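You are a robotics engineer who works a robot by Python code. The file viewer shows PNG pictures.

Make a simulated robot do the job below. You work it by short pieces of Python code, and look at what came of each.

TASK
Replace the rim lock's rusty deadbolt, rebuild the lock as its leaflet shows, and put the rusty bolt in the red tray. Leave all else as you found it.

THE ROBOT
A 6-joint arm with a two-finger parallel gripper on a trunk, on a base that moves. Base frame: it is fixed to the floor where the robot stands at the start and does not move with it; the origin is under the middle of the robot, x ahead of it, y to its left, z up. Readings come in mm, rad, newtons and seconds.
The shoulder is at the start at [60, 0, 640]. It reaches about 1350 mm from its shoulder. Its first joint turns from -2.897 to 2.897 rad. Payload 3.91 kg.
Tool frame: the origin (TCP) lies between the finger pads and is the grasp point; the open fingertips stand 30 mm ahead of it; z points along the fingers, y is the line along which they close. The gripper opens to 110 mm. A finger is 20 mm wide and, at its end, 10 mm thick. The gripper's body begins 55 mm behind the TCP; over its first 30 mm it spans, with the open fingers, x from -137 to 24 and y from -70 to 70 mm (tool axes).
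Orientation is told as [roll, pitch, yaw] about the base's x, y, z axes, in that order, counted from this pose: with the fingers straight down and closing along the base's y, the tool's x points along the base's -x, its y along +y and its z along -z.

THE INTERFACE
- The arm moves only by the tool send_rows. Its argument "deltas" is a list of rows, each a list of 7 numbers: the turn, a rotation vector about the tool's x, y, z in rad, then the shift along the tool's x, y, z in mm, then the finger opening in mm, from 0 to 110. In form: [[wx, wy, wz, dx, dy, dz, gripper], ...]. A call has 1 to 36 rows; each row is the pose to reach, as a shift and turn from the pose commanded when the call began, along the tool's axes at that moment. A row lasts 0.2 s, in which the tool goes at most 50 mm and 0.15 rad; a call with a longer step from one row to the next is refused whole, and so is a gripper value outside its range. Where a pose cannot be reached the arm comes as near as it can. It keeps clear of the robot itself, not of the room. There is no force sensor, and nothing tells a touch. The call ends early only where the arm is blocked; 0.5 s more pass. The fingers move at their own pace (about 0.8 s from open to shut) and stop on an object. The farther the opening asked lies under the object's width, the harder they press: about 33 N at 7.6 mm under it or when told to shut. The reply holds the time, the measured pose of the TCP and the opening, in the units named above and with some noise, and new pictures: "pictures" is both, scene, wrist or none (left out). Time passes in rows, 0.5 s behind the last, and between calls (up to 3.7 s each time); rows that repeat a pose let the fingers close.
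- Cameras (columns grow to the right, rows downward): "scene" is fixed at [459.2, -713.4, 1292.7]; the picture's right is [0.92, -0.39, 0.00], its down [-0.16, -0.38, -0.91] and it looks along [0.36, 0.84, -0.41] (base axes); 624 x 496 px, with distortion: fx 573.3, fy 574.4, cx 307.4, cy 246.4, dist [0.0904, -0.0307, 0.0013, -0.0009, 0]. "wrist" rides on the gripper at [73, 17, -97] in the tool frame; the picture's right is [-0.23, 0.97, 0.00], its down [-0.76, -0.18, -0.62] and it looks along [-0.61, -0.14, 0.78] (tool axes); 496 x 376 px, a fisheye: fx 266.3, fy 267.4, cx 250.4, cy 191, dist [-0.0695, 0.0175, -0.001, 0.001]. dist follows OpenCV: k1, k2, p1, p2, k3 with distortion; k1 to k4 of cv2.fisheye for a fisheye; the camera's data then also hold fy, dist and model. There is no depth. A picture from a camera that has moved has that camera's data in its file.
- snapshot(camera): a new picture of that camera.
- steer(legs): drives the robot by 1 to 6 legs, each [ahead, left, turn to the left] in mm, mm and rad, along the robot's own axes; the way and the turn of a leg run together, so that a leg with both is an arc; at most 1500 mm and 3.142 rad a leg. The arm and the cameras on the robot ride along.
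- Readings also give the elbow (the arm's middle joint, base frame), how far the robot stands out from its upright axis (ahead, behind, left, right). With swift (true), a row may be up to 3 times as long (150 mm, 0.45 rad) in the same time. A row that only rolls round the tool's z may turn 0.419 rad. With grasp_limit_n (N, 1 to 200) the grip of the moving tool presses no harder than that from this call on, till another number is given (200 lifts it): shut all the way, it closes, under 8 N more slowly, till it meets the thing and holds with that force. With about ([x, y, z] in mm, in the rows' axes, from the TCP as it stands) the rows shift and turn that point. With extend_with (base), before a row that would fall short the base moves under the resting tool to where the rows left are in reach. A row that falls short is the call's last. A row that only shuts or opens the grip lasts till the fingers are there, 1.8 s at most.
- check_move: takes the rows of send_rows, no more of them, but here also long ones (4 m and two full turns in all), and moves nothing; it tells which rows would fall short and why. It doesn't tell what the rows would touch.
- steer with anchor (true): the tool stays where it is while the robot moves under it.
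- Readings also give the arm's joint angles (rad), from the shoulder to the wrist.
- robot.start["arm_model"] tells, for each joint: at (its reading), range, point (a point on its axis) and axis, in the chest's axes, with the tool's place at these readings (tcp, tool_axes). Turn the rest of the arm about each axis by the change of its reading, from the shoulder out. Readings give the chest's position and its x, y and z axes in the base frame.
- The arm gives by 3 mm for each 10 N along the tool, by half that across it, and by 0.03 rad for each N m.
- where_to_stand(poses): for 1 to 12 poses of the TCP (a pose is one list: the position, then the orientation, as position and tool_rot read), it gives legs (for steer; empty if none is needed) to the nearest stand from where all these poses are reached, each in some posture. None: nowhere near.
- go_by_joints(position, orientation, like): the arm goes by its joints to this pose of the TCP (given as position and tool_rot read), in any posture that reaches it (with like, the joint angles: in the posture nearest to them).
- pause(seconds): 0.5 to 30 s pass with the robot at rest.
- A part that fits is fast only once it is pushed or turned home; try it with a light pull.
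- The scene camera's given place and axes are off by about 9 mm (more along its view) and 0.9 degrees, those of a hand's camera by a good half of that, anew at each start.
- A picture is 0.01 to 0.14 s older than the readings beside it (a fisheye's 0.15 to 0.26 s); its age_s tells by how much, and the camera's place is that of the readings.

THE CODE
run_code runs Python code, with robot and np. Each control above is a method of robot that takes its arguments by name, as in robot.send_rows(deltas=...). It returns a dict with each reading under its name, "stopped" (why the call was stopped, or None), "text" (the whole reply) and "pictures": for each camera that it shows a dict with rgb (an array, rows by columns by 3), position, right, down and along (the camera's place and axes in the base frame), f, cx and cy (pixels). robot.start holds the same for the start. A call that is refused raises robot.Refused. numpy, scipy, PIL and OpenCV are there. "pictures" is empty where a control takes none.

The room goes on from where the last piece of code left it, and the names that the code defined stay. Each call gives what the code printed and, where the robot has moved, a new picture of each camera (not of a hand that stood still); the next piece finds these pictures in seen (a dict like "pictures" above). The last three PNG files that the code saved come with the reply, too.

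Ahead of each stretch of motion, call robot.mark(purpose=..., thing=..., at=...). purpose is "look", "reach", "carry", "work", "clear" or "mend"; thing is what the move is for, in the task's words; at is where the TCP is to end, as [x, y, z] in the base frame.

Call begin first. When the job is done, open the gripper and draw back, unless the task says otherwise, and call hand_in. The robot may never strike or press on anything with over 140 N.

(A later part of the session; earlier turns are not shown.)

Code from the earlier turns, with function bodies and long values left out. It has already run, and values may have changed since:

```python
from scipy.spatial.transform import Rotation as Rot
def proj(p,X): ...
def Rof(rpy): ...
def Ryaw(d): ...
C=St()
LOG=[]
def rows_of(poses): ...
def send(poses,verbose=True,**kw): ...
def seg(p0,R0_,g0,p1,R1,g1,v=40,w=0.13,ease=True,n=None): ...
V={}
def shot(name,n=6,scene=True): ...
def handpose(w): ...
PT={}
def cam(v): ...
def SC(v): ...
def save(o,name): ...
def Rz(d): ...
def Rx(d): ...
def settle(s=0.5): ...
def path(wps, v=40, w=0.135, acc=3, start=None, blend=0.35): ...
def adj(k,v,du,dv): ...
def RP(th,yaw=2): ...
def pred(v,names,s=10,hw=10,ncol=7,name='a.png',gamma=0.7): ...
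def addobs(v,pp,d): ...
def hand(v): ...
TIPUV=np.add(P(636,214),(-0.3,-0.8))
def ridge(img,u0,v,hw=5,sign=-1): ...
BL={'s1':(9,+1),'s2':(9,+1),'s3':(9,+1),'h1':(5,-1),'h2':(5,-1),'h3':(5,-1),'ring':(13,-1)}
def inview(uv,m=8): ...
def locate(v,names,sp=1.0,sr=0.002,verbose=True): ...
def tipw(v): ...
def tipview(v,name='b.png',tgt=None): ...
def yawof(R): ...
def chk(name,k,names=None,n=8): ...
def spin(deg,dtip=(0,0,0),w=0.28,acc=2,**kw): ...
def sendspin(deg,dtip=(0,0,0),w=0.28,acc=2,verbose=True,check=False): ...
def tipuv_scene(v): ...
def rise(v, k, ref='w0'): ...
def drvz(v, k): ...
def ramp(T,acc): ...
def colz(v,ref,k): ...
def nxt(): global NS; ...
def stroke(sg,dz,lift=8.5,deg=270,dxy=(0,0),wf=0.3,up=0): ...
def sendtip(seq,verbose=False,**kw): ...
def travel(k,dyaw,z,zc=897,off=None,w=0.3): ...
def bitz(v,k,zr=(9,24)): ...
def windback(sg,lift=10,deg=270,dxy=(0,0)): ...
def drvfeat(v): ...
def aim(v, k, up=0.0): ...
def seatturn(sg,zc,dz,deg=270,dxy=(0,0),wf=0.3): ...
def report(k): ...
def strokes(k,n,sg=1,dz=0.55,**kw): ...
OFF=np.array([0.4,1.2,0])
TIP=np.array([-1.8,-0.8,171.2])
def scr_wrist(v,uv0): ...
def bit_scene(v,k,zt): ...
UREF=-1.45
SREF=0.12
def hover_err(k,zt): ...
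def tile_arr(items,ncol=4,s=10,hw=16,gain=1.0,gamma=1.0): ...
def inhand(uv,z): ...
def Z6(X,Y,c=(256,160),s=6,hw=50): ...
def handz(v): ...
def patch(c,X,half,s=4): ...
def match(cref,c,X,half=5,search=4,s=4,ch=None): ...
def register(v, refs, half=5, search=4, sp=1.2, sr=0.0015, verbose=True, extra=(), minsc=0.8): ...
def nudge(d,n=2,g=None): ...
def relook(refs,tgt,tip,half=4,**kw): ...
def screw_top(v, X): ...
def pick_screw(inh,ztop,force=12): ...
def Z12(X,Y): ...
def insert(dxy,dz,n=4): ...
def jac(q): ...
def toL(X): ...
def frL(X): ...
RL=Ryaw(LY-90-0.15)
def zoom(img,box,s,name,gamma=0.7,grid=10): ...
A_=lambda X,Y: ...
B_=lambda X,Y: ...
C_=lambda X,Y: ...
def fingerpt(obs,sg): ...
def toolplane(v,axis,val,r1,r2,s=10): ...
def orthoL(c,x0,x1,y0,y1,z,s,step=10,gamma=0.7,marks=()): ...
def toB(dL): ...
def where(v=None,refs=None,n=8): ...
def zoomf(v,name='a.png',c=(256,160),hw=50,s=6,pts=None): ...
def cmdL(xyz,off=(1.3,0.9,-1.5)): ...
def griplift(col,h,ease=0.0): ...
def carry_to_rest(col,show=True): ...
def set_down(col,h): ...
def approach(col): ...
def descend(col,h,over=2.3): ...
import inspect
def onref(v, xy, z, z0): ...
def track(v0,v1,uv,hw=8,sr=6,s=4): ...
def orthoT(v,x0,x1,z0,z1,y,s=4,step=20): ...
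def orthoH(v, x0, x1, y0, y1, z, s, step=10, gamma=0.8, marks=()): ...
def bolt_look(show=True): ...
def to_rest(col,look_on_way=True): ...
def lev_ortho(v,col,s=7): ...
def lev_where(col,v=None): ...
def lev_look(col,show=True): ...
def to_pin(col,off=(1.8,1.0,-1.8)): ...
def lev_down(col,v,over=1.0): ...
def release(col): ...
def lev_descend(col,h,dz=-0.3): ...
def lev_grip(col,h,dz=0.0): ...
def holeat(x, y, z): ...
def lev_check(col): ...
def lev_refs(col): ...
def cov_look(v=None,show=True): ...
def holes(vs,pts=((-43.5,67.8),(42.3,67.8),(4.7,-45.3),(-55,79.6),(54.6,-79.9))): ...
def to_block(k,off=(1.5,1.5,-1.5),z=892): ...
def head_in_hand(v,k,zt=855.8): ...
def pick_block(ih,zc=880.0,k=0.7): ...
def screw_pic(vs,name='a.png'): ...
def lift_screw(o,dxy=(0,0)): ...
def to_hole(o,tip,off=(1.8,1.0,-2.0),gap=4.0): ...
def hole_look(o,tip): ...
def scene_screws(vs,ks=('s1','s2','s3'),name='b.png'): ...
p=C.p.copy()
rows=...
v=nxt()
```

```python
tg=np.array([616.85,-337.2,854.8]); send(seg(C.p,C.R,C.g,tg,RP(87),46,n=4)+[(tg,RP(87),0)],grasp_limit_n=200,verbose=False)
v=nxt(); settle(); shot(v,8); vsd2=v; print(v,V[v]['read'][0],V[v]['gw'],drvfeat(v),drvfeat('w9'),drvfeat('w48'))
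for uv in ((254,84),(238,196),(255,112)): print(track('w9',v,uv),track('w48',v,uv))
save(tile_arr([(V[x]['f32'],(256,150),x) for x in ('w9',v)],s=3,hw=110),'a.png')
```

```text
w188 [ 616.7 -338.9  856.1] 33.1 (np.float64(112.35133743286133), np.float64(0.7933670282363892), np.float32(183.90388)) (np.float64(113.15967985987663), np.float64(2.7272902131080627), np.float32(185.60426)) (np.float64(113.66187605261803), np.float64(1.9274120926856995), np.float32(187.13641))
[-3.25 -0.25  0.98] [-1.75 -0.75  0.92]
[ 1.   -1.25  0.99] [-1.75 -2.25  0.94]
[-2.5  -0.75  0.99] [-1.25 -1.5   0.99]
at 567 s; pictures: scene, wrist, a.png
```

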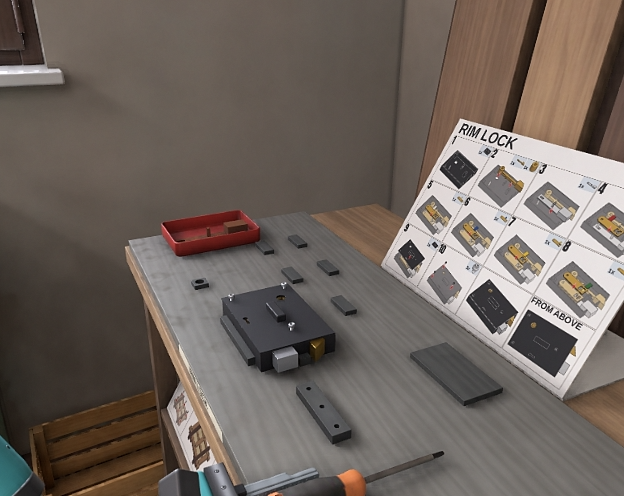

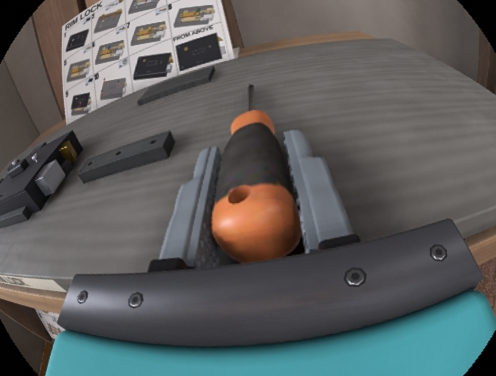

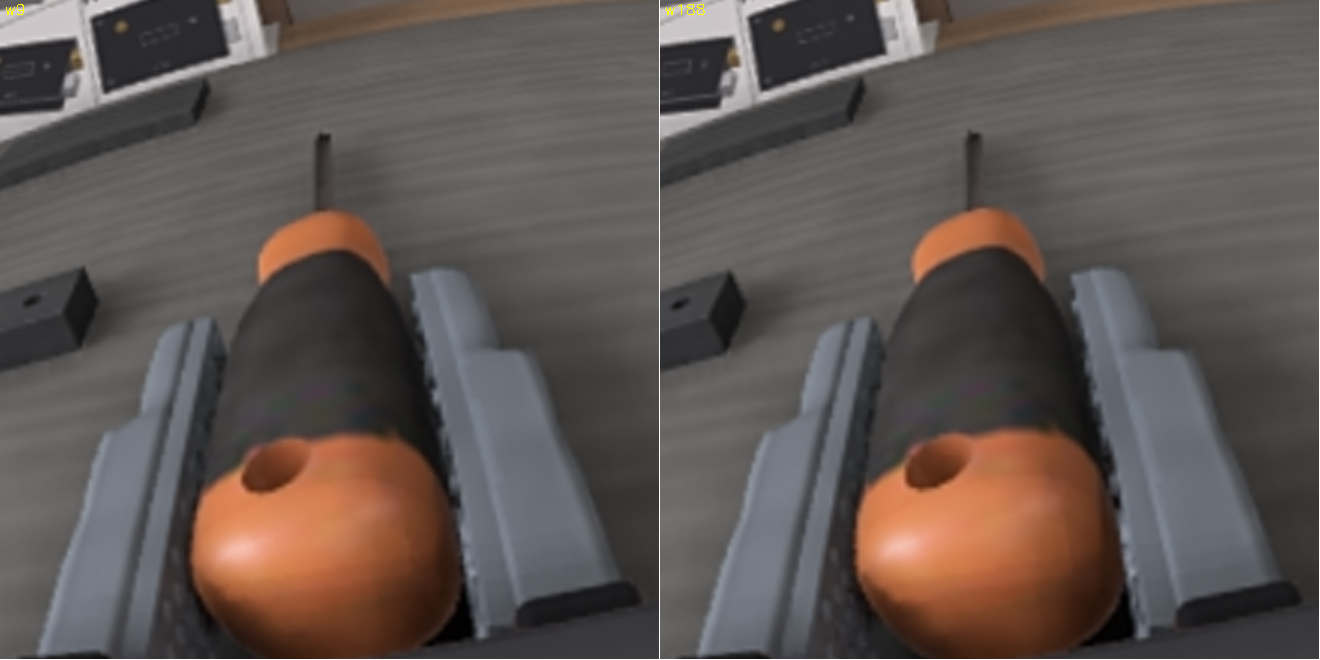

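```python
TIP=np.array([-2.0,-2.5,172.0])
def carry_up(k,yaw_end=160,zt=886):
    RE=Ryaw(yaw_end); pe=np.array([*(PT[k][:2]+OFF[:2]),zt])-RE@TIP
    base=path([((610,-337,895),RP(84),0),((628,-270,988),RP(55,6),0),((680,-150,1058),RP(22,12),0),(pe+[0,0,10],RP(0,17),0),(pe,RP(0,17),0)],v=21,w=0.10,acc=3)
    n=len(base); i0=int(n*0.28); roll=(yaw_end+163)*np.r_[np.zeros(i0),ramp(n-i0-3-1,3),1][:n]
    return [(p,R@Rz(-a),g) for (p,R,g),a in zip(base,roll)],roll
rows,roll=carry_up('s3'); print(len(rows),len(roll),np.round(np.diff(np.radians(roll)).max(),2),yawof(rows[-1][1]))
for p,R,g in rows[::2]: print(p.round(),'tip',(p+R@TIP).round(),'lamp',(p+R@[-137,-20,-70]).round())
r=robot.check_move(deltas=rows_of(rows)); print(r['text'][:800])
```

```text
22 22 0.47 160.0
[ 616. -337.  858.] tip [ 788. -329.  846.] lamp [ 538. -320.  725.]
[ 612. -337.  886.] tip [ 782. -329.  868.] lamp [ 529. -320.  756.]
[ 615. -318.  921.] tip [ 781. -307.  877.] lamp [ 513. -304.  805.]
[ 622. -294.  954.] tip [ 776. -280.  881.] lamp [ 500. -295.  858.]
[ 628. -269.  987.] tip [ 767. -254.  886.] lamp [ 512. -356.  931.]
[ 643. -236. 1008.] tip [ 763. -223.  886.] lamp [ 605. -380. 1051.]
[ 658. -202. 1028.] tip [ 759. -189.  889.] lamp [ 715. -282. 1147.]
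[ 672. -168. 1048.] tip [ 751. -154.  895.] lamp [ 753. -118. 1171.]
[ 689. -134. 1060.] tip [ 740. -121.  897.] lamp [ 690.   -2. 1142.]
[ 708.  -99. 1065.] tip [724. -92. 894.] lamp [ 608.    2. 1129.]
[ 717.  -82. 1061.] tip [716. -79. 889.] lamp [ 595.  -16. 1131.]
would fall short: row 14, 15, 16, 17, 18, 19, 20, 21, 22 (row 14: joint 4 at its end (1 is at the shoulder); short by 3.0 mm and 1.1 rad; another posture of the arm reaches the last pose; with extend_with the robot looks for a place from which the rows are in reach)
at 567 s; pictures: scene, wrist
```

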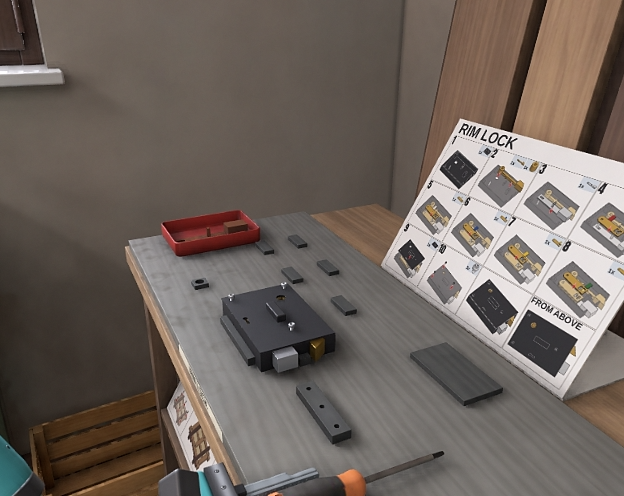

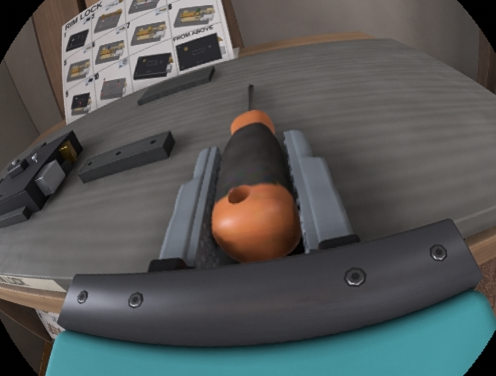

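```python
def carry_up(k,yaw_end=160,zt=886,f0=0.28,extra=0,v=21):
    RE=Ryaw(yaw_end); pe=np.array([*(PT[k][:2]+OFF[:2]),zt])-RE@TIP
    base=path([((610,-337,895),RP(84),0),((628,-270,988),RP(55,6),0),((680,-150,1058),RP(22,12),0),(pe+[0,0,10],RP(0,17),0),(pe,RP(0,17),0)],v=v,w=0.10,acc=3)
    base=base+[base[-1]]*extra
    n=len(base); i0=int(n*f0); roll=(yaw_end+163)*np.r_[np.zeros(i0),ramp(n-i0-2,2)][:n]
    return [(p,R@Rz(-a),g) for (p,R,g),a in zip(base,roll)],roll
for ye,f0,ex in ((-163,0.28,0),(160,0.4,3),(160,0.5,6),(70,0.4,0),(-20,0.5,0)):
    rows,roll=carry_up('s3',ye,f0=f0,extra=ex); r=robot.check_move(deltas=rows_of(rows)); print(ye,f0,len(rows),np.round(np.diff(np.radians(roll)).max(),2),r['text'][:200])
print([ (l[0].round().tolist(),l[5]) for l in LOG[8:14]]); print(robot.start['arm_model'])
```

```text
-163 0.28 22 0.0 every row is in reach
160 0.4 25 0.43 would fall short: row 18, 19, 20, 21, 22, 23, 24, 25 (row 18: joint 4 at its end (1 is at the shoulder); short by 10.0 mm and 2.74 rad; another posture of the arm reaches the last pose; with extend_wi
160 0.5 28 0.47 would fall short: row 22, 23, 24, 25, 26, 27, 28 (row 22: the arm can't take that pose from this posture; short by 2.0 mm and 2.601 rad; another posture of the arm reaches the last pose; with extend_w
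70 0.4 22 0.34 would fall short: row 18, 19, 20, 21, 22 (row 18: joint 4 at its end (1 is at the shoulder); short by 11.0 mm and 2.74 rad; another posture of the arm reaches the last pose; with extend_with the robot
-20 0.5 22 0.28 every row is in reach
[([617.0, -336.0, 855.0], [0.773, 0.045, 0.0, 2.328, 2.143, 1.03, 0.628]), ([716.0, -78.0, 1060.0], [0.12, 0.105, 0.0, 1.47, 0.002, 1.559, 2.726]), ([717.0, -76.0, 1047.0], [0.119, 0.105, 0.0, 1.494, 0.002, 1.534, 2.728]), ([717.0, -75.0, 1038.0], [0.115, 0.103, 0.0, 1.503, -0.005, 1.522, 2.731]), ([714.0, -74.0, 1039.0], [0.112, 0.098, 0.0, 1.511, -0.007, 1.522, 0.991]), ([719.0, -78.0, 1049.0], [0.12, 0.11, 0.0, 1.485, 0.002, 1.546, -2.861])]
{'at': [-0.46775, -0.09634, 0.0, 1.81776, -0.00052, 1.4186, 0.46792], 'range': [[-2.86234, 2.86234], [-1.46608, 2.05949], [0.0, 0.0], [0.03491, 2.56563], [-2.86234, 2.86234], [-2.00713, 2.00713], [-3.00197, 3.00197]], 'point': [[-1.2, -0.4, -149.3], [-1.5, -0.5, 0.7], [-17.2, -8.3, 177.6], [-12.8, -5.9, 595.1], [147.9, 75.3, 615.0], [476.4, 241.2, 560.1], [476.7, 241.3, 490.1]], 'axis': [[0.0024, 0.0007, -1.0], [-0.4509, 0.8926, -0.0004], [0.0, 0.0, 0.0], [-0.4509, 0.8926, -0.0004], [0.8828, 0.4459, -0.1476], [-0.451, 0.8925, -0.0009], [0.004, 0.001, -1.0]], 'slides': [False, False, False, False, False, False, False], 'tcp': [477.2, 241.4, 355.1], 'tool_axes': [[-1.0, 0.0002, -0.004], [0.0002, 1.0, 0.001], [0.004, 0.001, -1.0]]}
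at 567 s; pictures: scene, wrist
```

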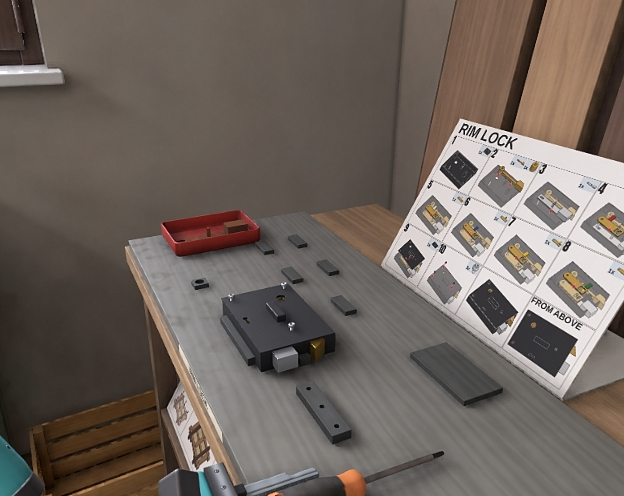

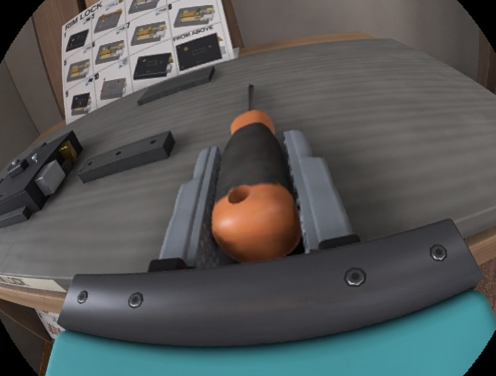

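```python
rows,roll=carry_up('s3',-20,f0=0.5)
robot.mark(purpose='carry',thing='screwdriver',at=rows[-1][0].round().tolist())
send(rows,swift=True,verbose=False); v=nxt(); settle(); shot(v,10); print(v,V[v]['read'][0],V[v]['gw'],V[v]['q'],drvfeat(v),drvfeat('w10'),drvfeat('w47')); va=v
us=proj(SC(v),PT['s3']+[0,0,10])[0]
save(np.vstack([tile_arr([(V[x]['f32'],(254,90),x) for x in (v,'w10')],s=16,hw=20,gamma=0.7),tile_arr([(V[x]['S']['f32'],tuple(us),x,proj(SC(x),[tipw(x),PT['s3']+[0,0,4]])) for x in (v,'w10')],s=16,hw=20,gamma=0.7)]),'a.png')
```

```text
w189 [ 714.2  -77.3 1060.1] 33.4 [0.117, 0.101, 0.0, 1.477, -0.002, 1.559, 0.232] (np.float64(111.1753428131342), np.float64(1.4281723201274872), np.float32(183.87132)) (np.float64(113.57427023351192), np.float64(2.851006895303726), np.float32(185.31235)) (np.float64(114.26305052638054), np.float64(2.763045608997345), np.float32(187.94102))
at 573 s; pictures: scene, wrist, a.png
```

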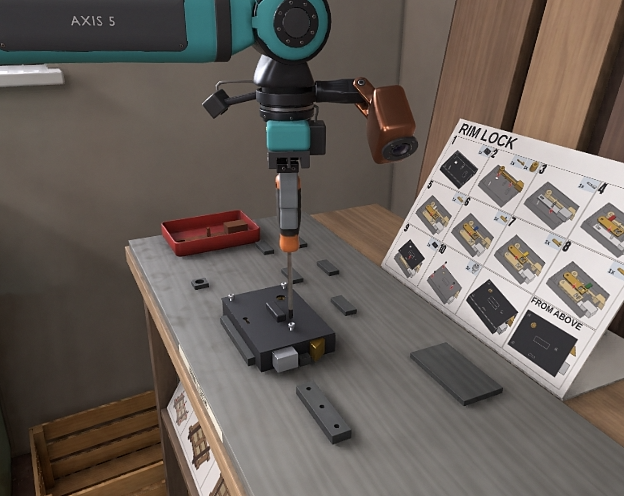

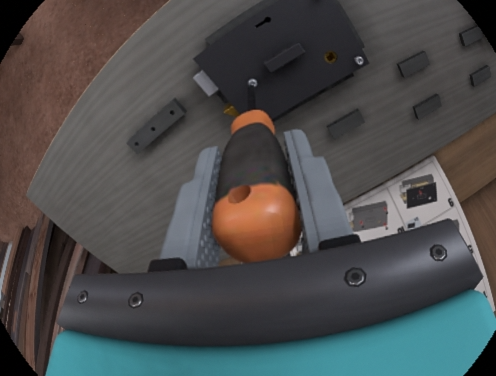

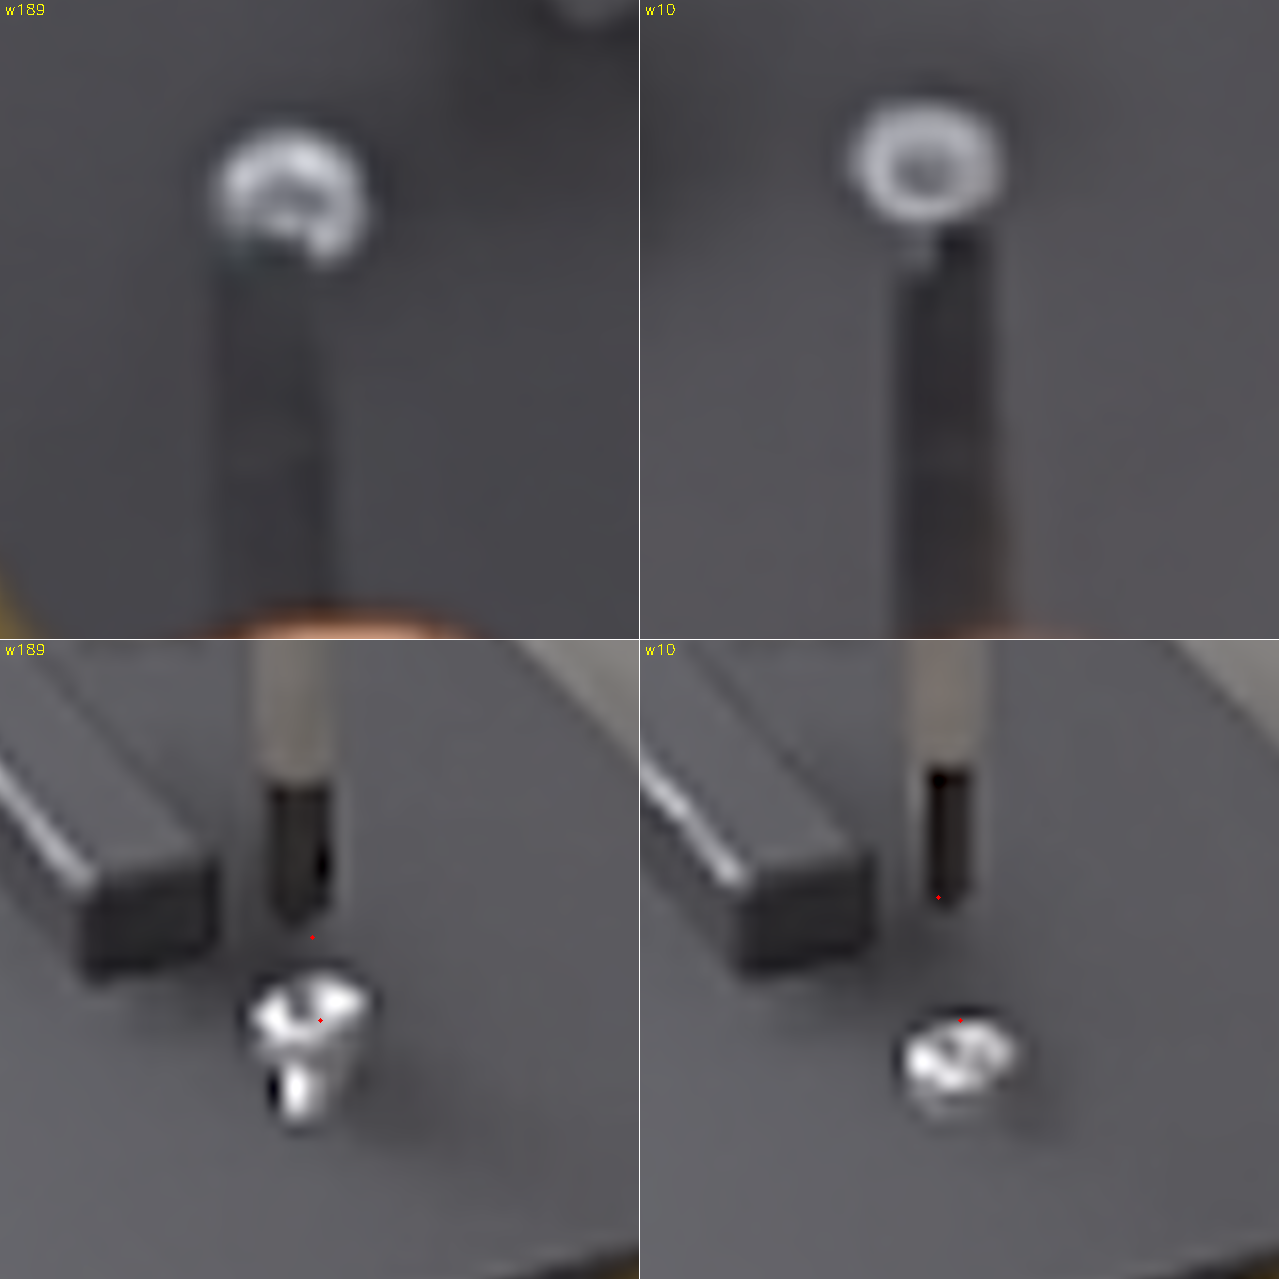

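```python
print(BL)
def collar_u(v,rows=(121,126)):
    f=V[v]['f32']; o=(f[...,0]-f[...,2])/(f.sum(2)+30); pr=o[rows[0]:rows[1]].mean(0)
    def edge(a,b,sg):
        s=pr[a:b][::sg]; hi=s.max(); lo=np.median(s[:3]); i=np.where(s>(hi+lo)/2)[0][0]; x=i-1+((hi+lo)/2-s[i-1])/(s[i]-s[i-1]); return a+x if sg>0 else b-1-x
    return edge(222,246,1),edge(262,286,-1)
def shaft_u(v,rows=(91,100)):
    g=V[v]['f32'].mean(2)[rows[0]:rows[1],243:262].mean(0); bg=np.interp(np.arange(19),[1,17],[g[:3].mean(),g[-3:].mean()]); e=np.clip(bg-g,0,None); e=np.clip(e/e.max()*1.6-0.3,0,1); return 243+(e*np.arange(19)).sum()/e.sum()
for x in ('w9','w10','w11','w15','w22','w25','w36','w47','w48','w188',v): a,b=collar_u(x); print(x,round((a+b)/2,2),round(b-a,2),round(shaft_u(x),2),np.round(drvfeat(x),2))
print(bit_scene(v,'s3',12),bitz(v,'s3',(20,34)),bitz('w10','s3',(20,34)),scr_wrist(v,(252,82)))
```

```text
{'s1': (9, 1), 's2': (9, 1), 's3': (9, 1), 'h1': (5, -1), 'h2': (5, -1), 'h3': (5, -1), 'ring': (13, -1)}
w9 253.33 39.39 253.23 [113.16   2.73 185.6 ]
w10 253.28 39.49 253.03 [113.57   2.85 185.31]
w11 253.29 39.54 252.92 [113.56   3.05 185.32]
w15 252.81 39.58 253.65 [113.32   2.09 185.1 ]
w22 253.7 38.07 252.97 [114.45   3.16 185.29]
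w25 253.56 38.51 254.93 [114.35   2.98 185.57]
w36 253.01 38.74 253.1 [113.92   2.8  187.5 ]
w47 252.96 38.47 252.97 [114.26   2.76 187.94]
w48 252.68 38.93 252.11 [113.66   1.93 187.14]
w188 251.66 40.36 250.56 [112.35   0.79 183.9 ]
w189 252.3 41.81 250.99 [111.18   1.43 183.87]
-1.1558384014134617 27.4 29.52 (array([252.19,  82.28]), 4.405708312988281)
at 573 s; pictures: none, as the robot has not moved
```

```python
TIP=np.array([0.5,-2.9,172.3])
robot.mark(purpose='reach',thing='front cover screw',at=[716,-79,1054])
d=np.array([1.4,0.3,-5.5]); sendtip([(180*s,d*s) for s in ramp(np.pi/0.38,2)],swift=True)
def hover2(k,zt,show=True):
    v=nxt(); settle(); shot(v,n=10); su=shaft_u(v); uv=scr_wrist(v,(251,83))[0]; es=bit_scene(v,k,zt)
    c=SC(v); J=(proj(c,PT[k]+np.eye(3)[:2])-proj(c,PT[k]))[:,0]; c=cam(v); Jw=(proj(c,PT[k]+np.eye(3)[:2])-proj(c,PT[k]))[:,0]
    eu=uv[0]-su-0.25; d=np.linalg.solve(np.array([Jw,J]),[eu,-(es-SREF)])
    print(v,'yaw',round(yawof(C.R)),'q7',V[v]['q'][6],'shaft u',round(su,2),'screw uv',uv,'es',round(es,2),'move',d,'rise',round(rise(v,k),2),'bitz',bitz(v,k,(zt+8,zt+22)),'read',V[v]['read'][0],'cmd tip-PT',C.p+C.R@TIP-PT[k],'drv',np.round(drvfeat(v),1))
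    if show: pic2([v],k)
    return v,d
def pic2(vs,k,name='a.png'):
    save(np.vstack([tile_arr([(V[x]['f32'],(252,88),x) for x in vs],s=14,hw=14,gamma=0.7),tile_arr([(V[x]['S']['f32'],tuple(proj(SC(x),PT[k]+[0,0,8])[0]),x,proj(SC(x),[PT[k]+[0,0,4],PT[k]])) for x in vs],s=14,hw=14,gamma=0.7)]),name)
v,d=hover2('s3',8,False); pic2([va,v],'s3')
```

```text
w190 yaw 160 q7 -2.918 shaft u 250.95 screw uv [246.81  80.65] es -3.04 move [5.46 1.82] rise 2.25 bitz 20.4 read [ 711.4  -81.3 1052.8] cmd tip-PT [-0.69  1.98  6.14] drv [112.7   1.9 184. ]
at 576 s; pictures: scene, wrist, a.png
```

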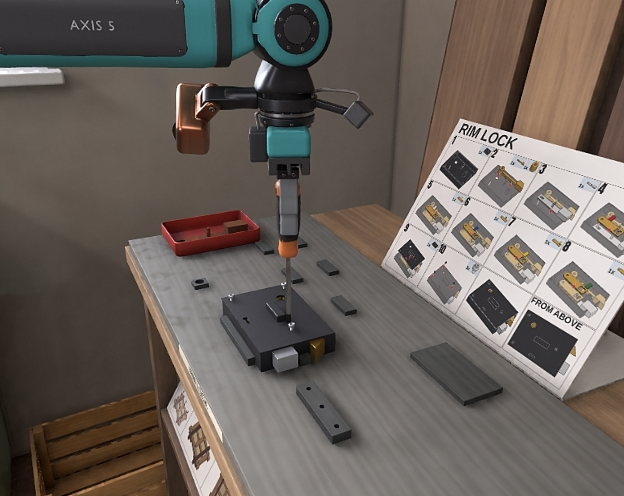

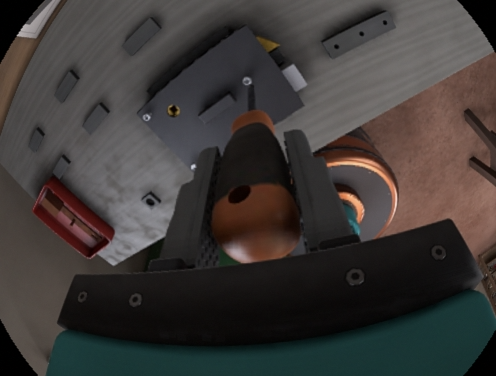

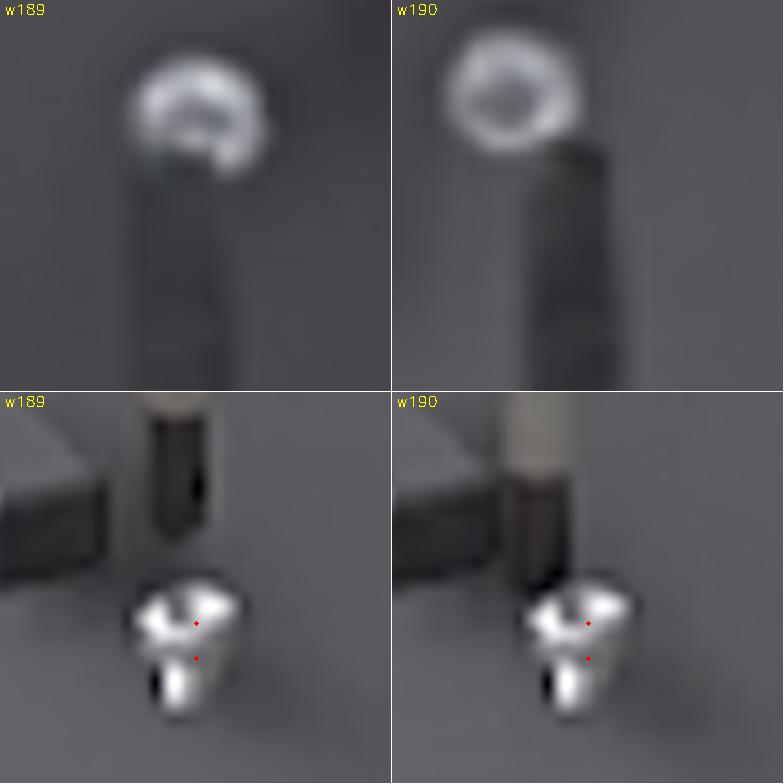

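```python
TIP=np.array([-1.5,-1.8,172.3])
nudge([4.6,1.5,0.3],n=3); v,d=hover2('s3',8)
```

```text
w191 yaw 160 q7 -2.913 shaft u 250.81 screw uv [250.81  83.9 ] es 0.66 move [-0.54  0.66] rise 2.12 bitz 22.64 read [ 716.9  -80.2 1053. ] cmd tip-PT [1.66 3.13 6.44] drv [112.6   1.9 184. ]
at 578 s; pictures: scene, wrist, a.png
```

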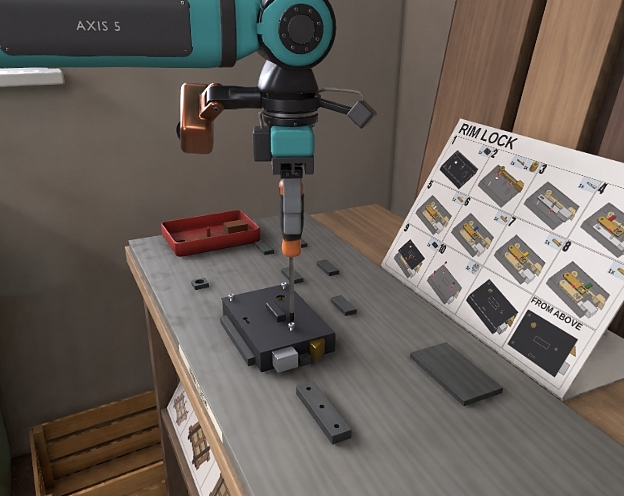

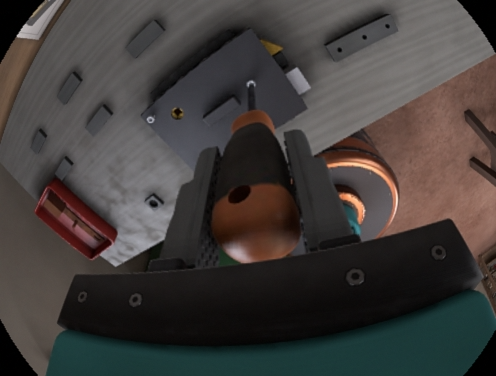

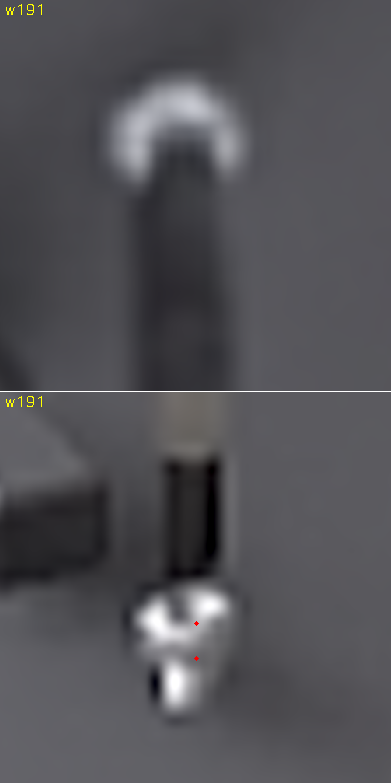

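```python
robot.mark(purpose='work',thing='front cover screw',at=[717,-78,1046])
d=np.array([-0.9,0.4,1045.0-C.p[2]]); sendtip([(0,d*[0.7,0.7,0.15]),(0,d*[1,1,0.5]),(0,d*[1,1,0.85]),(0,d)])
H3=[]
def rep(k,H,n=5):
    v=nxt(); settle(); shot(v,n=10); e=Rot.from_matrix(Rof(C.last['tool_rot'])@C.R.T).as_rotvec()*1e3; H.append(v)
    print(v,'yaw',round(yawof(C.R)),'bitz',bitz(v,k,(6,22)),'read z',V[v]['read'][0][2],'FK z',round(handpose(V[v])[0][2],1),'cmd z',round(C.p[2],1),'rot err',e.round(0),'w',V[v]['gw'],'q7',V[v]['q'][6],'shaft u',round(shaft_u(v),1),'drv',np.round(drvfeat(v),1))
    save(np.vstack([tile_arr([(V[x]['f32'],(252,88),x) for x in H[-n:]],s=12,hw=12,gamma=0.7),tile_arr([(V[x]['S']['f32'],tuple(proj(SC(x),PT[k]+[0,0,6])[0]),x,proj(SC(x),[PT[k]+[0,0,4],PT[k]])) for x in H[-n:]],s=12,hw=12,gamma=0.7)]),'a.png'); return v
H3=['w12','w24','w191']; v=rep('s3',H3); print([bitz(x,'s3',(6,22)) for x in ('w12','w13','w14','w16','w18','w19','w20','w21','w23','w24')])
```

```text
w192 yaw 160 bitz 17.12 read z 1047.8 FK z 1047.3 cmd z 1045.0 rot err [-3.  0. -3.] w 33.4 q7 -2.913 shaft u 251.1 drv [112.5   2.  184. ]
[14.22, 13.48, 13.6, 14.36, 14.78, 15.42, 15.82, 17.28, 16.92, 17.02]
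at 579 s; pictures: scene, wrist, a.png
```

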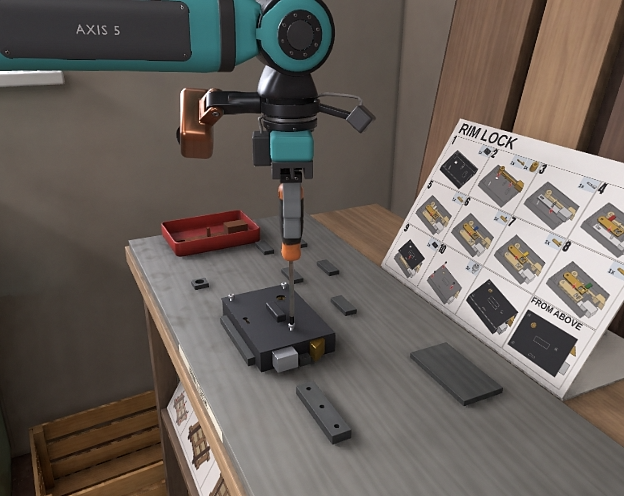

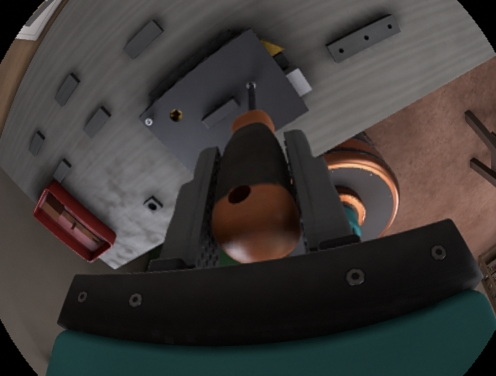

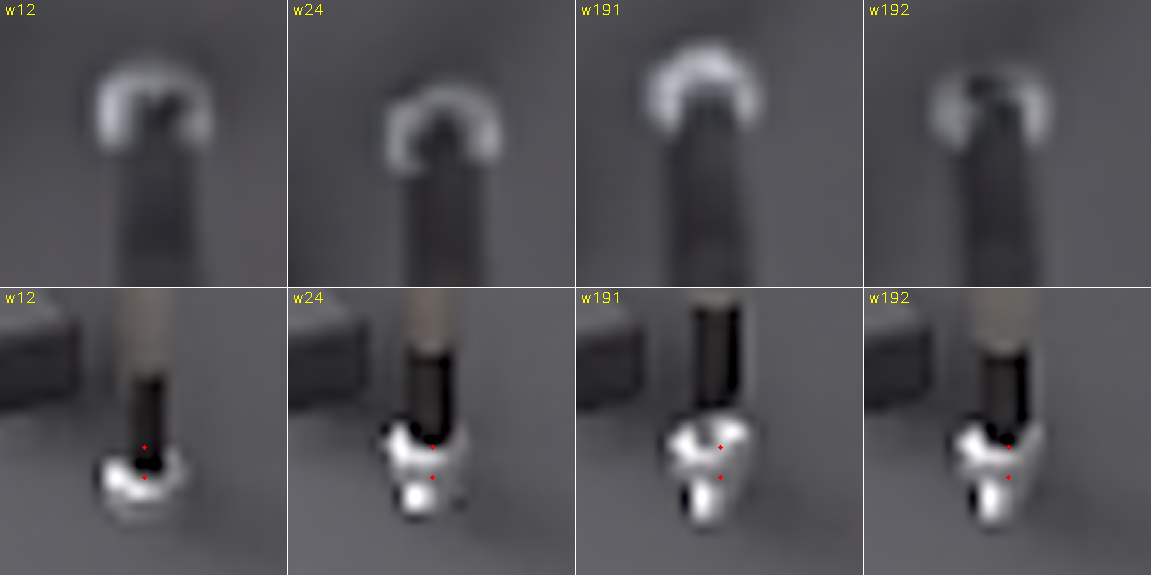

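```python
def turn(deg,dz,wf=0.3,dz0=0):
    sendtip([(-deg*s,[0,0,dz0*min(1,6*s)+dz*s]) for s in ramp(np.radians(abs(deg))/wf,2)])
turn(270,-0.55,dz0=-1.0); v=rep('s3',H3)
```

```text
w193 yaw -110 bitz 16.9 read z 1048.0 FK z 1047.1 cmd z 1043.4 rot err [-8. -8.  1.] w 33.4 q7 1.808 shaft u 251.7 drv [112.    1.  183.9]
at 584 s; pictures: scene, wrist, a.png
```

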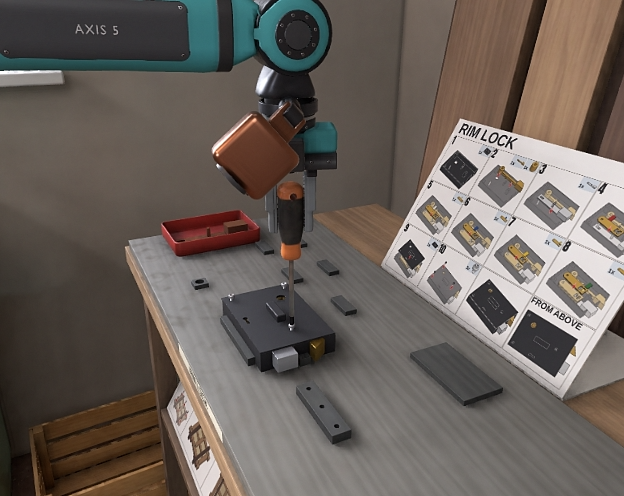

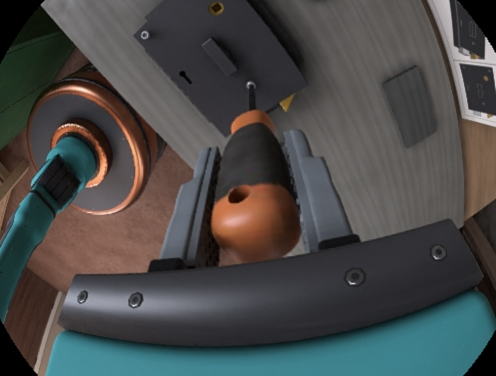

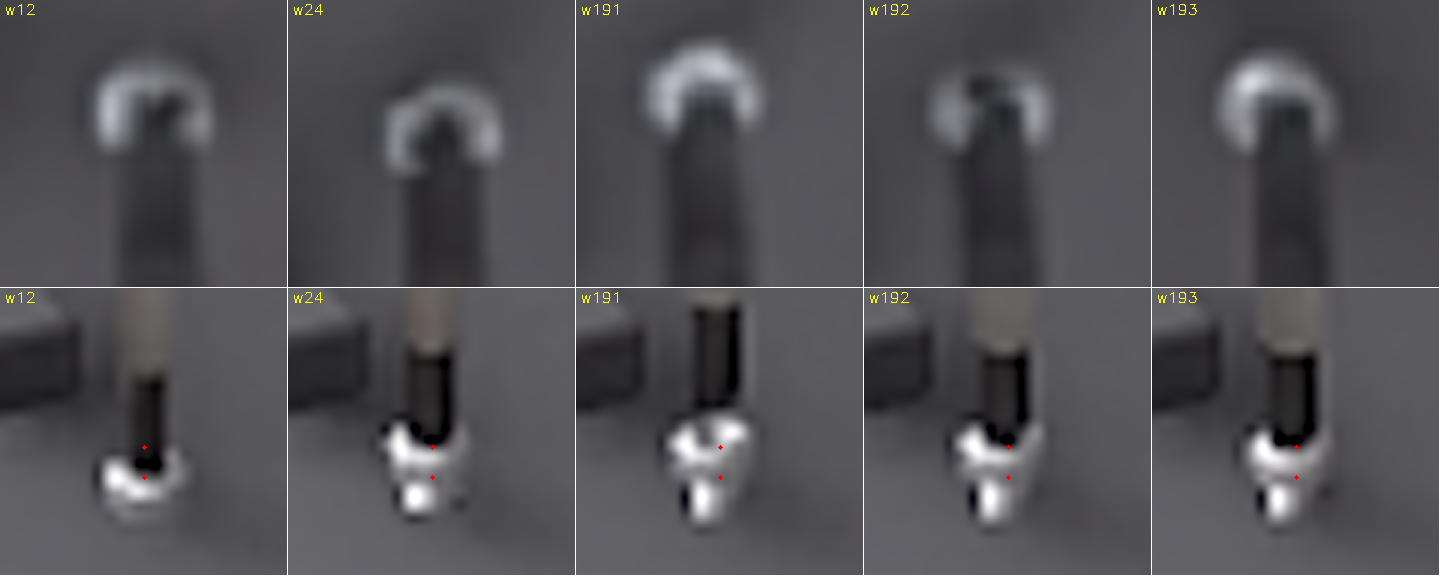

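```python
def cycle(k,H,zt,deg=270,dz=-0.55,lift=9.5,gain=0.75,zc=None,dxy=(0,0),wf=0.3):
    zc=C.p[2] if zc is None else zc
    windback(-1,lift=lift,deg=deg if False else 270,dxy=dxy); v,d=hover2(k,zt,False); H.append(v)
    if np.linalg.norm(d)>2.2:
        nudge([*(d*0.8),0],n=2); v,d=hover2(k,zt,False); H.append(v)
        if np.linalg.norm(d)>2.2: pic2(H[-2:],k); print('off'); return False
    e=np.array([*(d*gain),zc-C.p[2]]); sendtip([(0,e*[1,1,0.35]),(0,e*[1,1,0.8]),(0,e)]+[(-deg*s,e+[0,0,dz*s]) for s in ramp(np.radians(deg)/wf,2)])
    rep(k,H); return True
TIP=np.array([-1.5,-2.2,172.3]); cycle('s3',H3,8,dxy=(0.3,-0.6))
```

```text
w194 yaw 160 q7 -2.908 shaft u 251.49 screw uv [250.38  81.65] es -1.38 move [2.3  0.15] rise 1.87 bitz 23.12 read [ 716.1  -78.8 1053. ] cmd tip-PT [0.68 3.07 6.59] drv [112.7   2.  183.9]
w195 yaw 160 q7 -2.908 shaft u 251.48 screw uv [250.94  84.9 ] es 0.3 move [0.11 0.92] rise 1.8 bitz 23.22 read [ 718.2  -80.3 1054.1] cmd tip-PT [2.52 3.19 6.59] drv [112.7   2.  183.9]
w196 yaw -110 bitz 16.22 read z 1046.1 FK z 1046.4 cmd z 1042.9 rot err [-4.  0.  2.] w 33.4 q7 1.803 shaft u 251.8 drv [112.2   1.  183.9]
at 594 s; pictures: scene, wrist, a.png
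```

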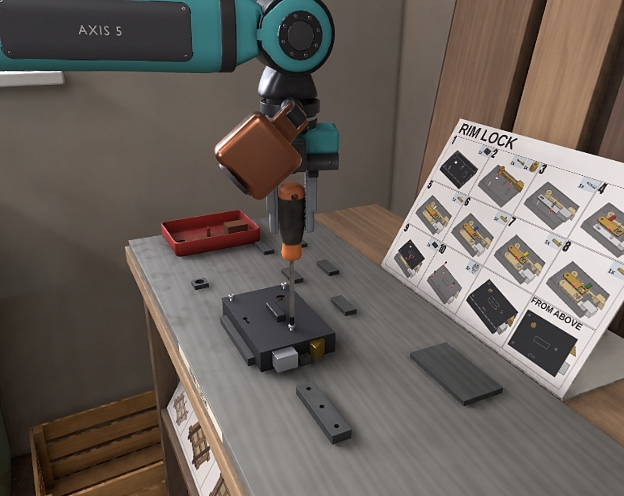

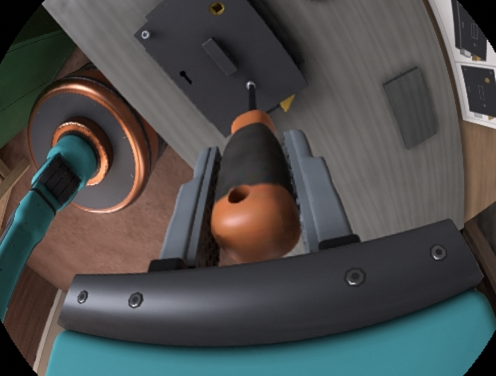

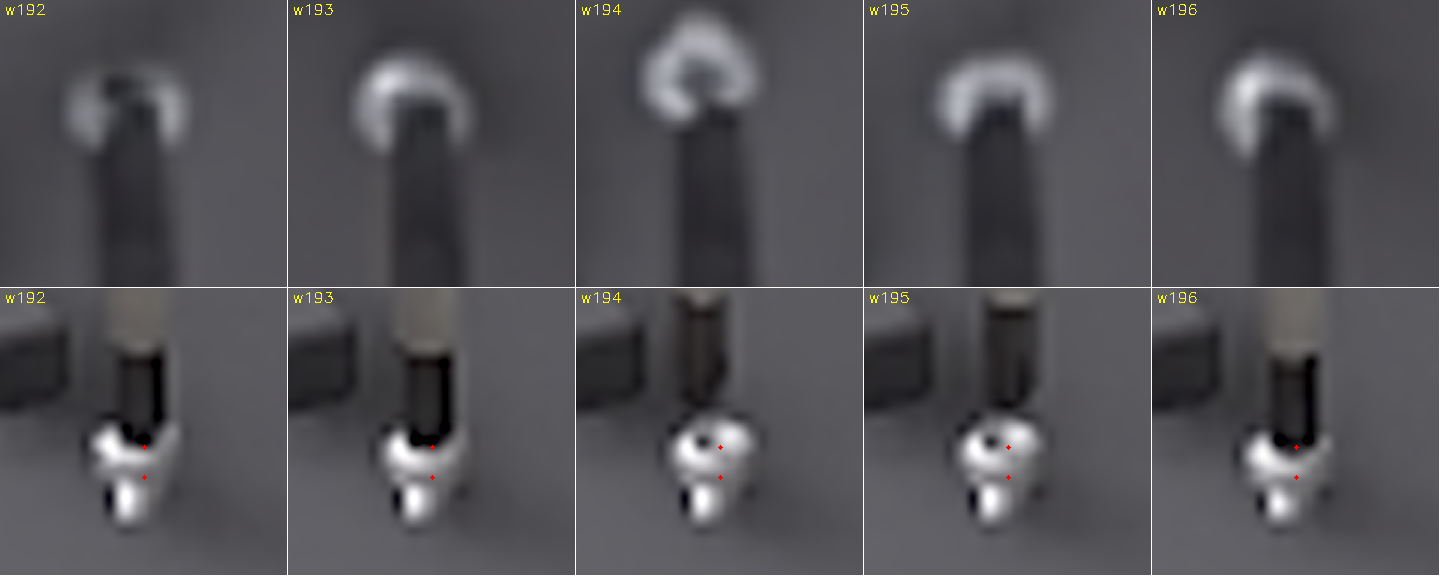

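```python
for i in range(3):
    if not cycle('s3',H3,8-0.6*(i+1),dz=-0.6): break
    if bitz(H3[-1],'s3',(6,22))<14.2: break
```

```text
w197 yaw 160 q7 -2.904 shaft u 251.63 screw uv [251.81  83.15] es -1.0 move [ 1.34 -0.81] rise 1.55 bitz 23.18 read [ 717.1  -79.3 1054.3] cmd tip-PT [2.6  3.88 6.04] drv [112.8   2.2 183.9]
w198 yaw -110 bitz 15.54 read z 1046.1 FK z 1047.0 cmd z 1042.3 rot err [-0.  8. -2.] w 33.4 q7 1.806 shaft u 251.8 drv [112.3   1.1 183.8]
w199 yaw 160 q7 -2.908 shaft u 251.62 screw uv [252.44  85.4 ] es 0.78 move [-0.99 -0.04] rise 1.48 bitz 22.08 read [ 718.5  -80.  1051.5] cmd tip-PT [3.61 3.27 5.44] drv [113.    2.2 183.8]
w200 yaw -110 bitz 14.82 read z 1045.5 FK z 1047.2 cmd z 1041.7 rot err [-3.  7. -2.] w 33.4 q7 1.806 shaft u 251.9 drv [112.4   1.  183.7]
w201 yaw 160 q7 -2.908 shaft u 251.68 screw uv [251.94  84.78] es 0.74 move [-0.73  0.48] rise 1.5 bitz 20.88 read [ 717.1  -79.6 1051.4] cmd tip-PT [2.86 3.24 4.84] drv [113.1   2.2 183.8]
w202 yaw -110 bitz 14.52 read z 1045.1 FK z 1044.6 cmd z 1041.1 rot err [-2.  2. -2.] w 33.4 q7 1.808 shaft u 251.9 drv [112.3   1.2 183.9]
at 623 s; pictures: scene, wrist, a.png
```

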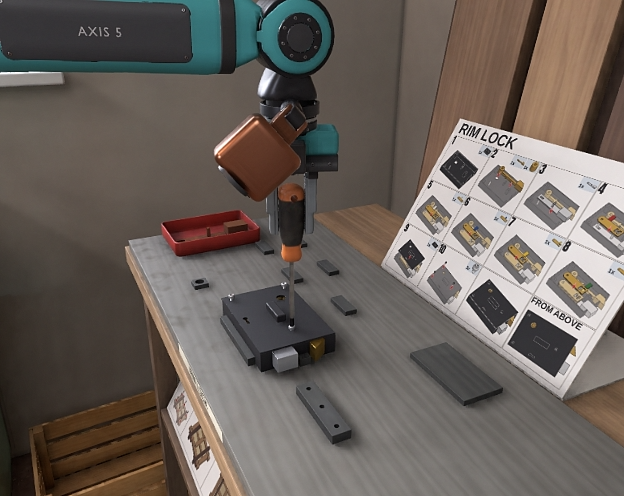

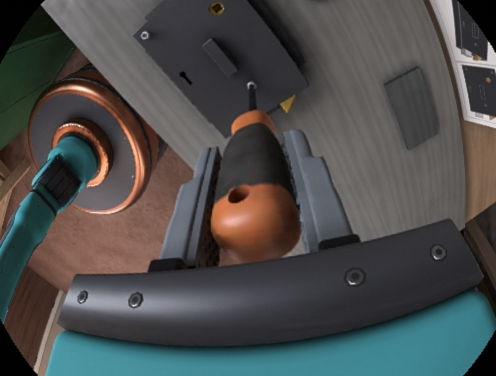

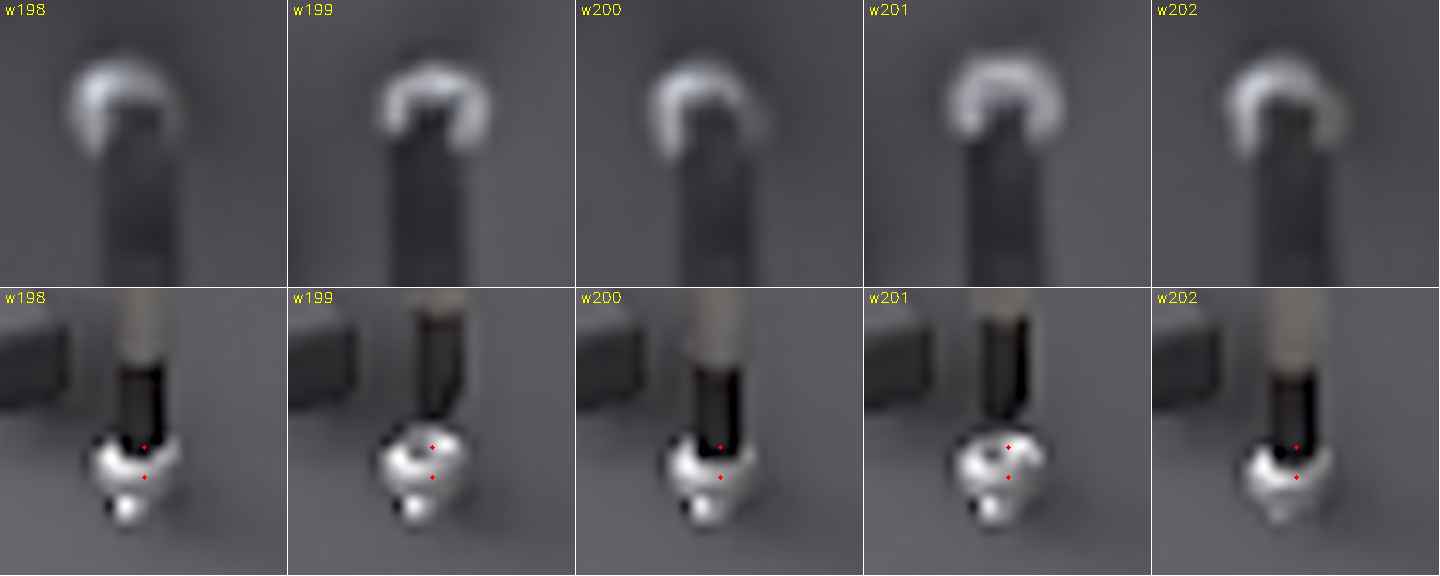

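```python
cycle('s3',H3,5.6,dz=-0.55)
cycle('s3',H3,5.0,dz=-0.35,deg=180,wf=0.25)
```

```text
w203 yaw 160 q7 -2.904 shaft u 251.71 screw uv [251.81  82.03] es -1.63 move [ 2.1  -1.23] rise 1.46 bitz 21.44 read [ 715.6  -78.8 1052. ] cmd tip-PT [2.32 3.61 4.24] drv [112.9   2.3 184. ]
w204 yaw 160 q7 -2.915 shaft u 251.72 screw uv [251.69  85.15] es 0.74 move [-0.61  0.75] rise 1.5 bitz 21.12 read [ 717.2  -79.6 1052.3] cmd tip-PT [4.   2.62 4.24] drv [112.9   2.4 183.8]
w205 yaw -110 bitz 13.9 read z 1043.3 FK z 1045.0 cmd z 1040.6 rot err [ 1.  7. -0.] w 33.4 q7 1.805 shaft u 251.9 drv [112.4   1.1 183.9]
w206 yaw 160 q7 -2.915 shaft u 251.72 screw uv [252.12  85.4 ] es 0.15 move [-0.1  -0.13] rise 1.11 bitz 19.94 read [ 717.7  -80.  1051. ] cmd tip-PT [3.54 3.19 3.69] drv [113.2   2.3 183.7]
w207 yaw -20 bitz 13.56 read z 1045.1 FK z 1043.8 cmd z 1040.2 rot err [-12.   2.  -1.] w 33.0 q7 0.241 shaft u 251.8 drv [111.3   2.2 184.2]
at 642 s; pictures: scene, wrist, a.png
```

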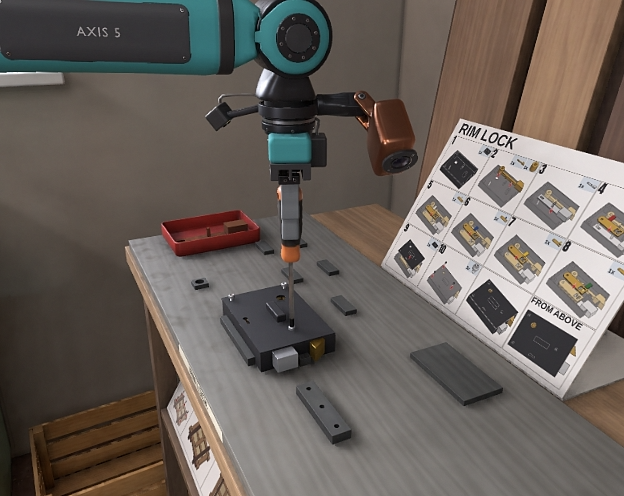

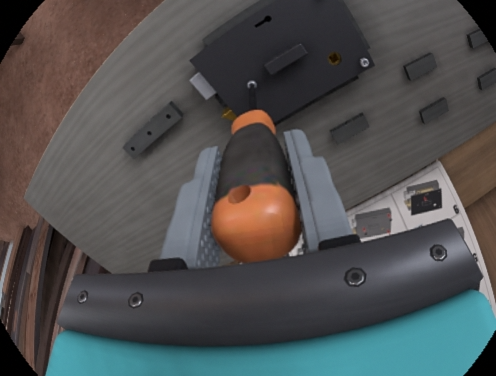

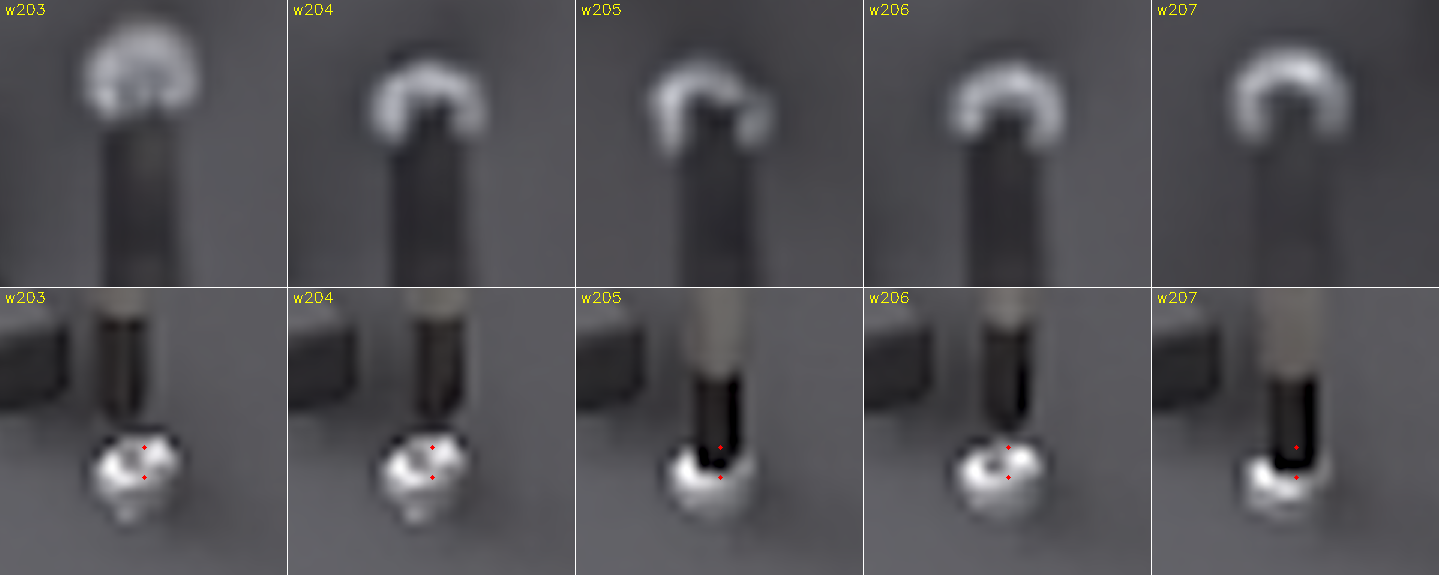

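```python
TIP=np.array([-1.5,-1.5,172.3])
def turn(deg,dz,wf=0.3,dz0=0,dxy=(0,0)):
    sendtip([(-deg*s,[dxy[0]*min(1,2*s),dxy[1]*min(1,2*s),dz0*min(1,6*s)+dz*s]) for s in ramp(np.radians(abs(deg))/wf,2)])
turn(90,-0.2,wf=0.2,dxy=(-0.5,-1.0)); v=rep('s3',H3)
def handle_pic(vs,name='b.png'): save(tile_arr([(V[x]['f32'],(255,190),x) for x in vs],s=3,hw=70,gamma=0.8),name)
handle_pic(['w205',v])
```

```text
w208 yaw -110 bitz 13.44 read z 1044.5 FK z 1043.8 cmd z 1040.0 rot err [-5.  7. 19.] w 33.0 q7 1.787 shaft u 251.9 drv [112.2   1.2 184.2]
at 645 s; pictures: scene, wrist, a.png, b.png
```

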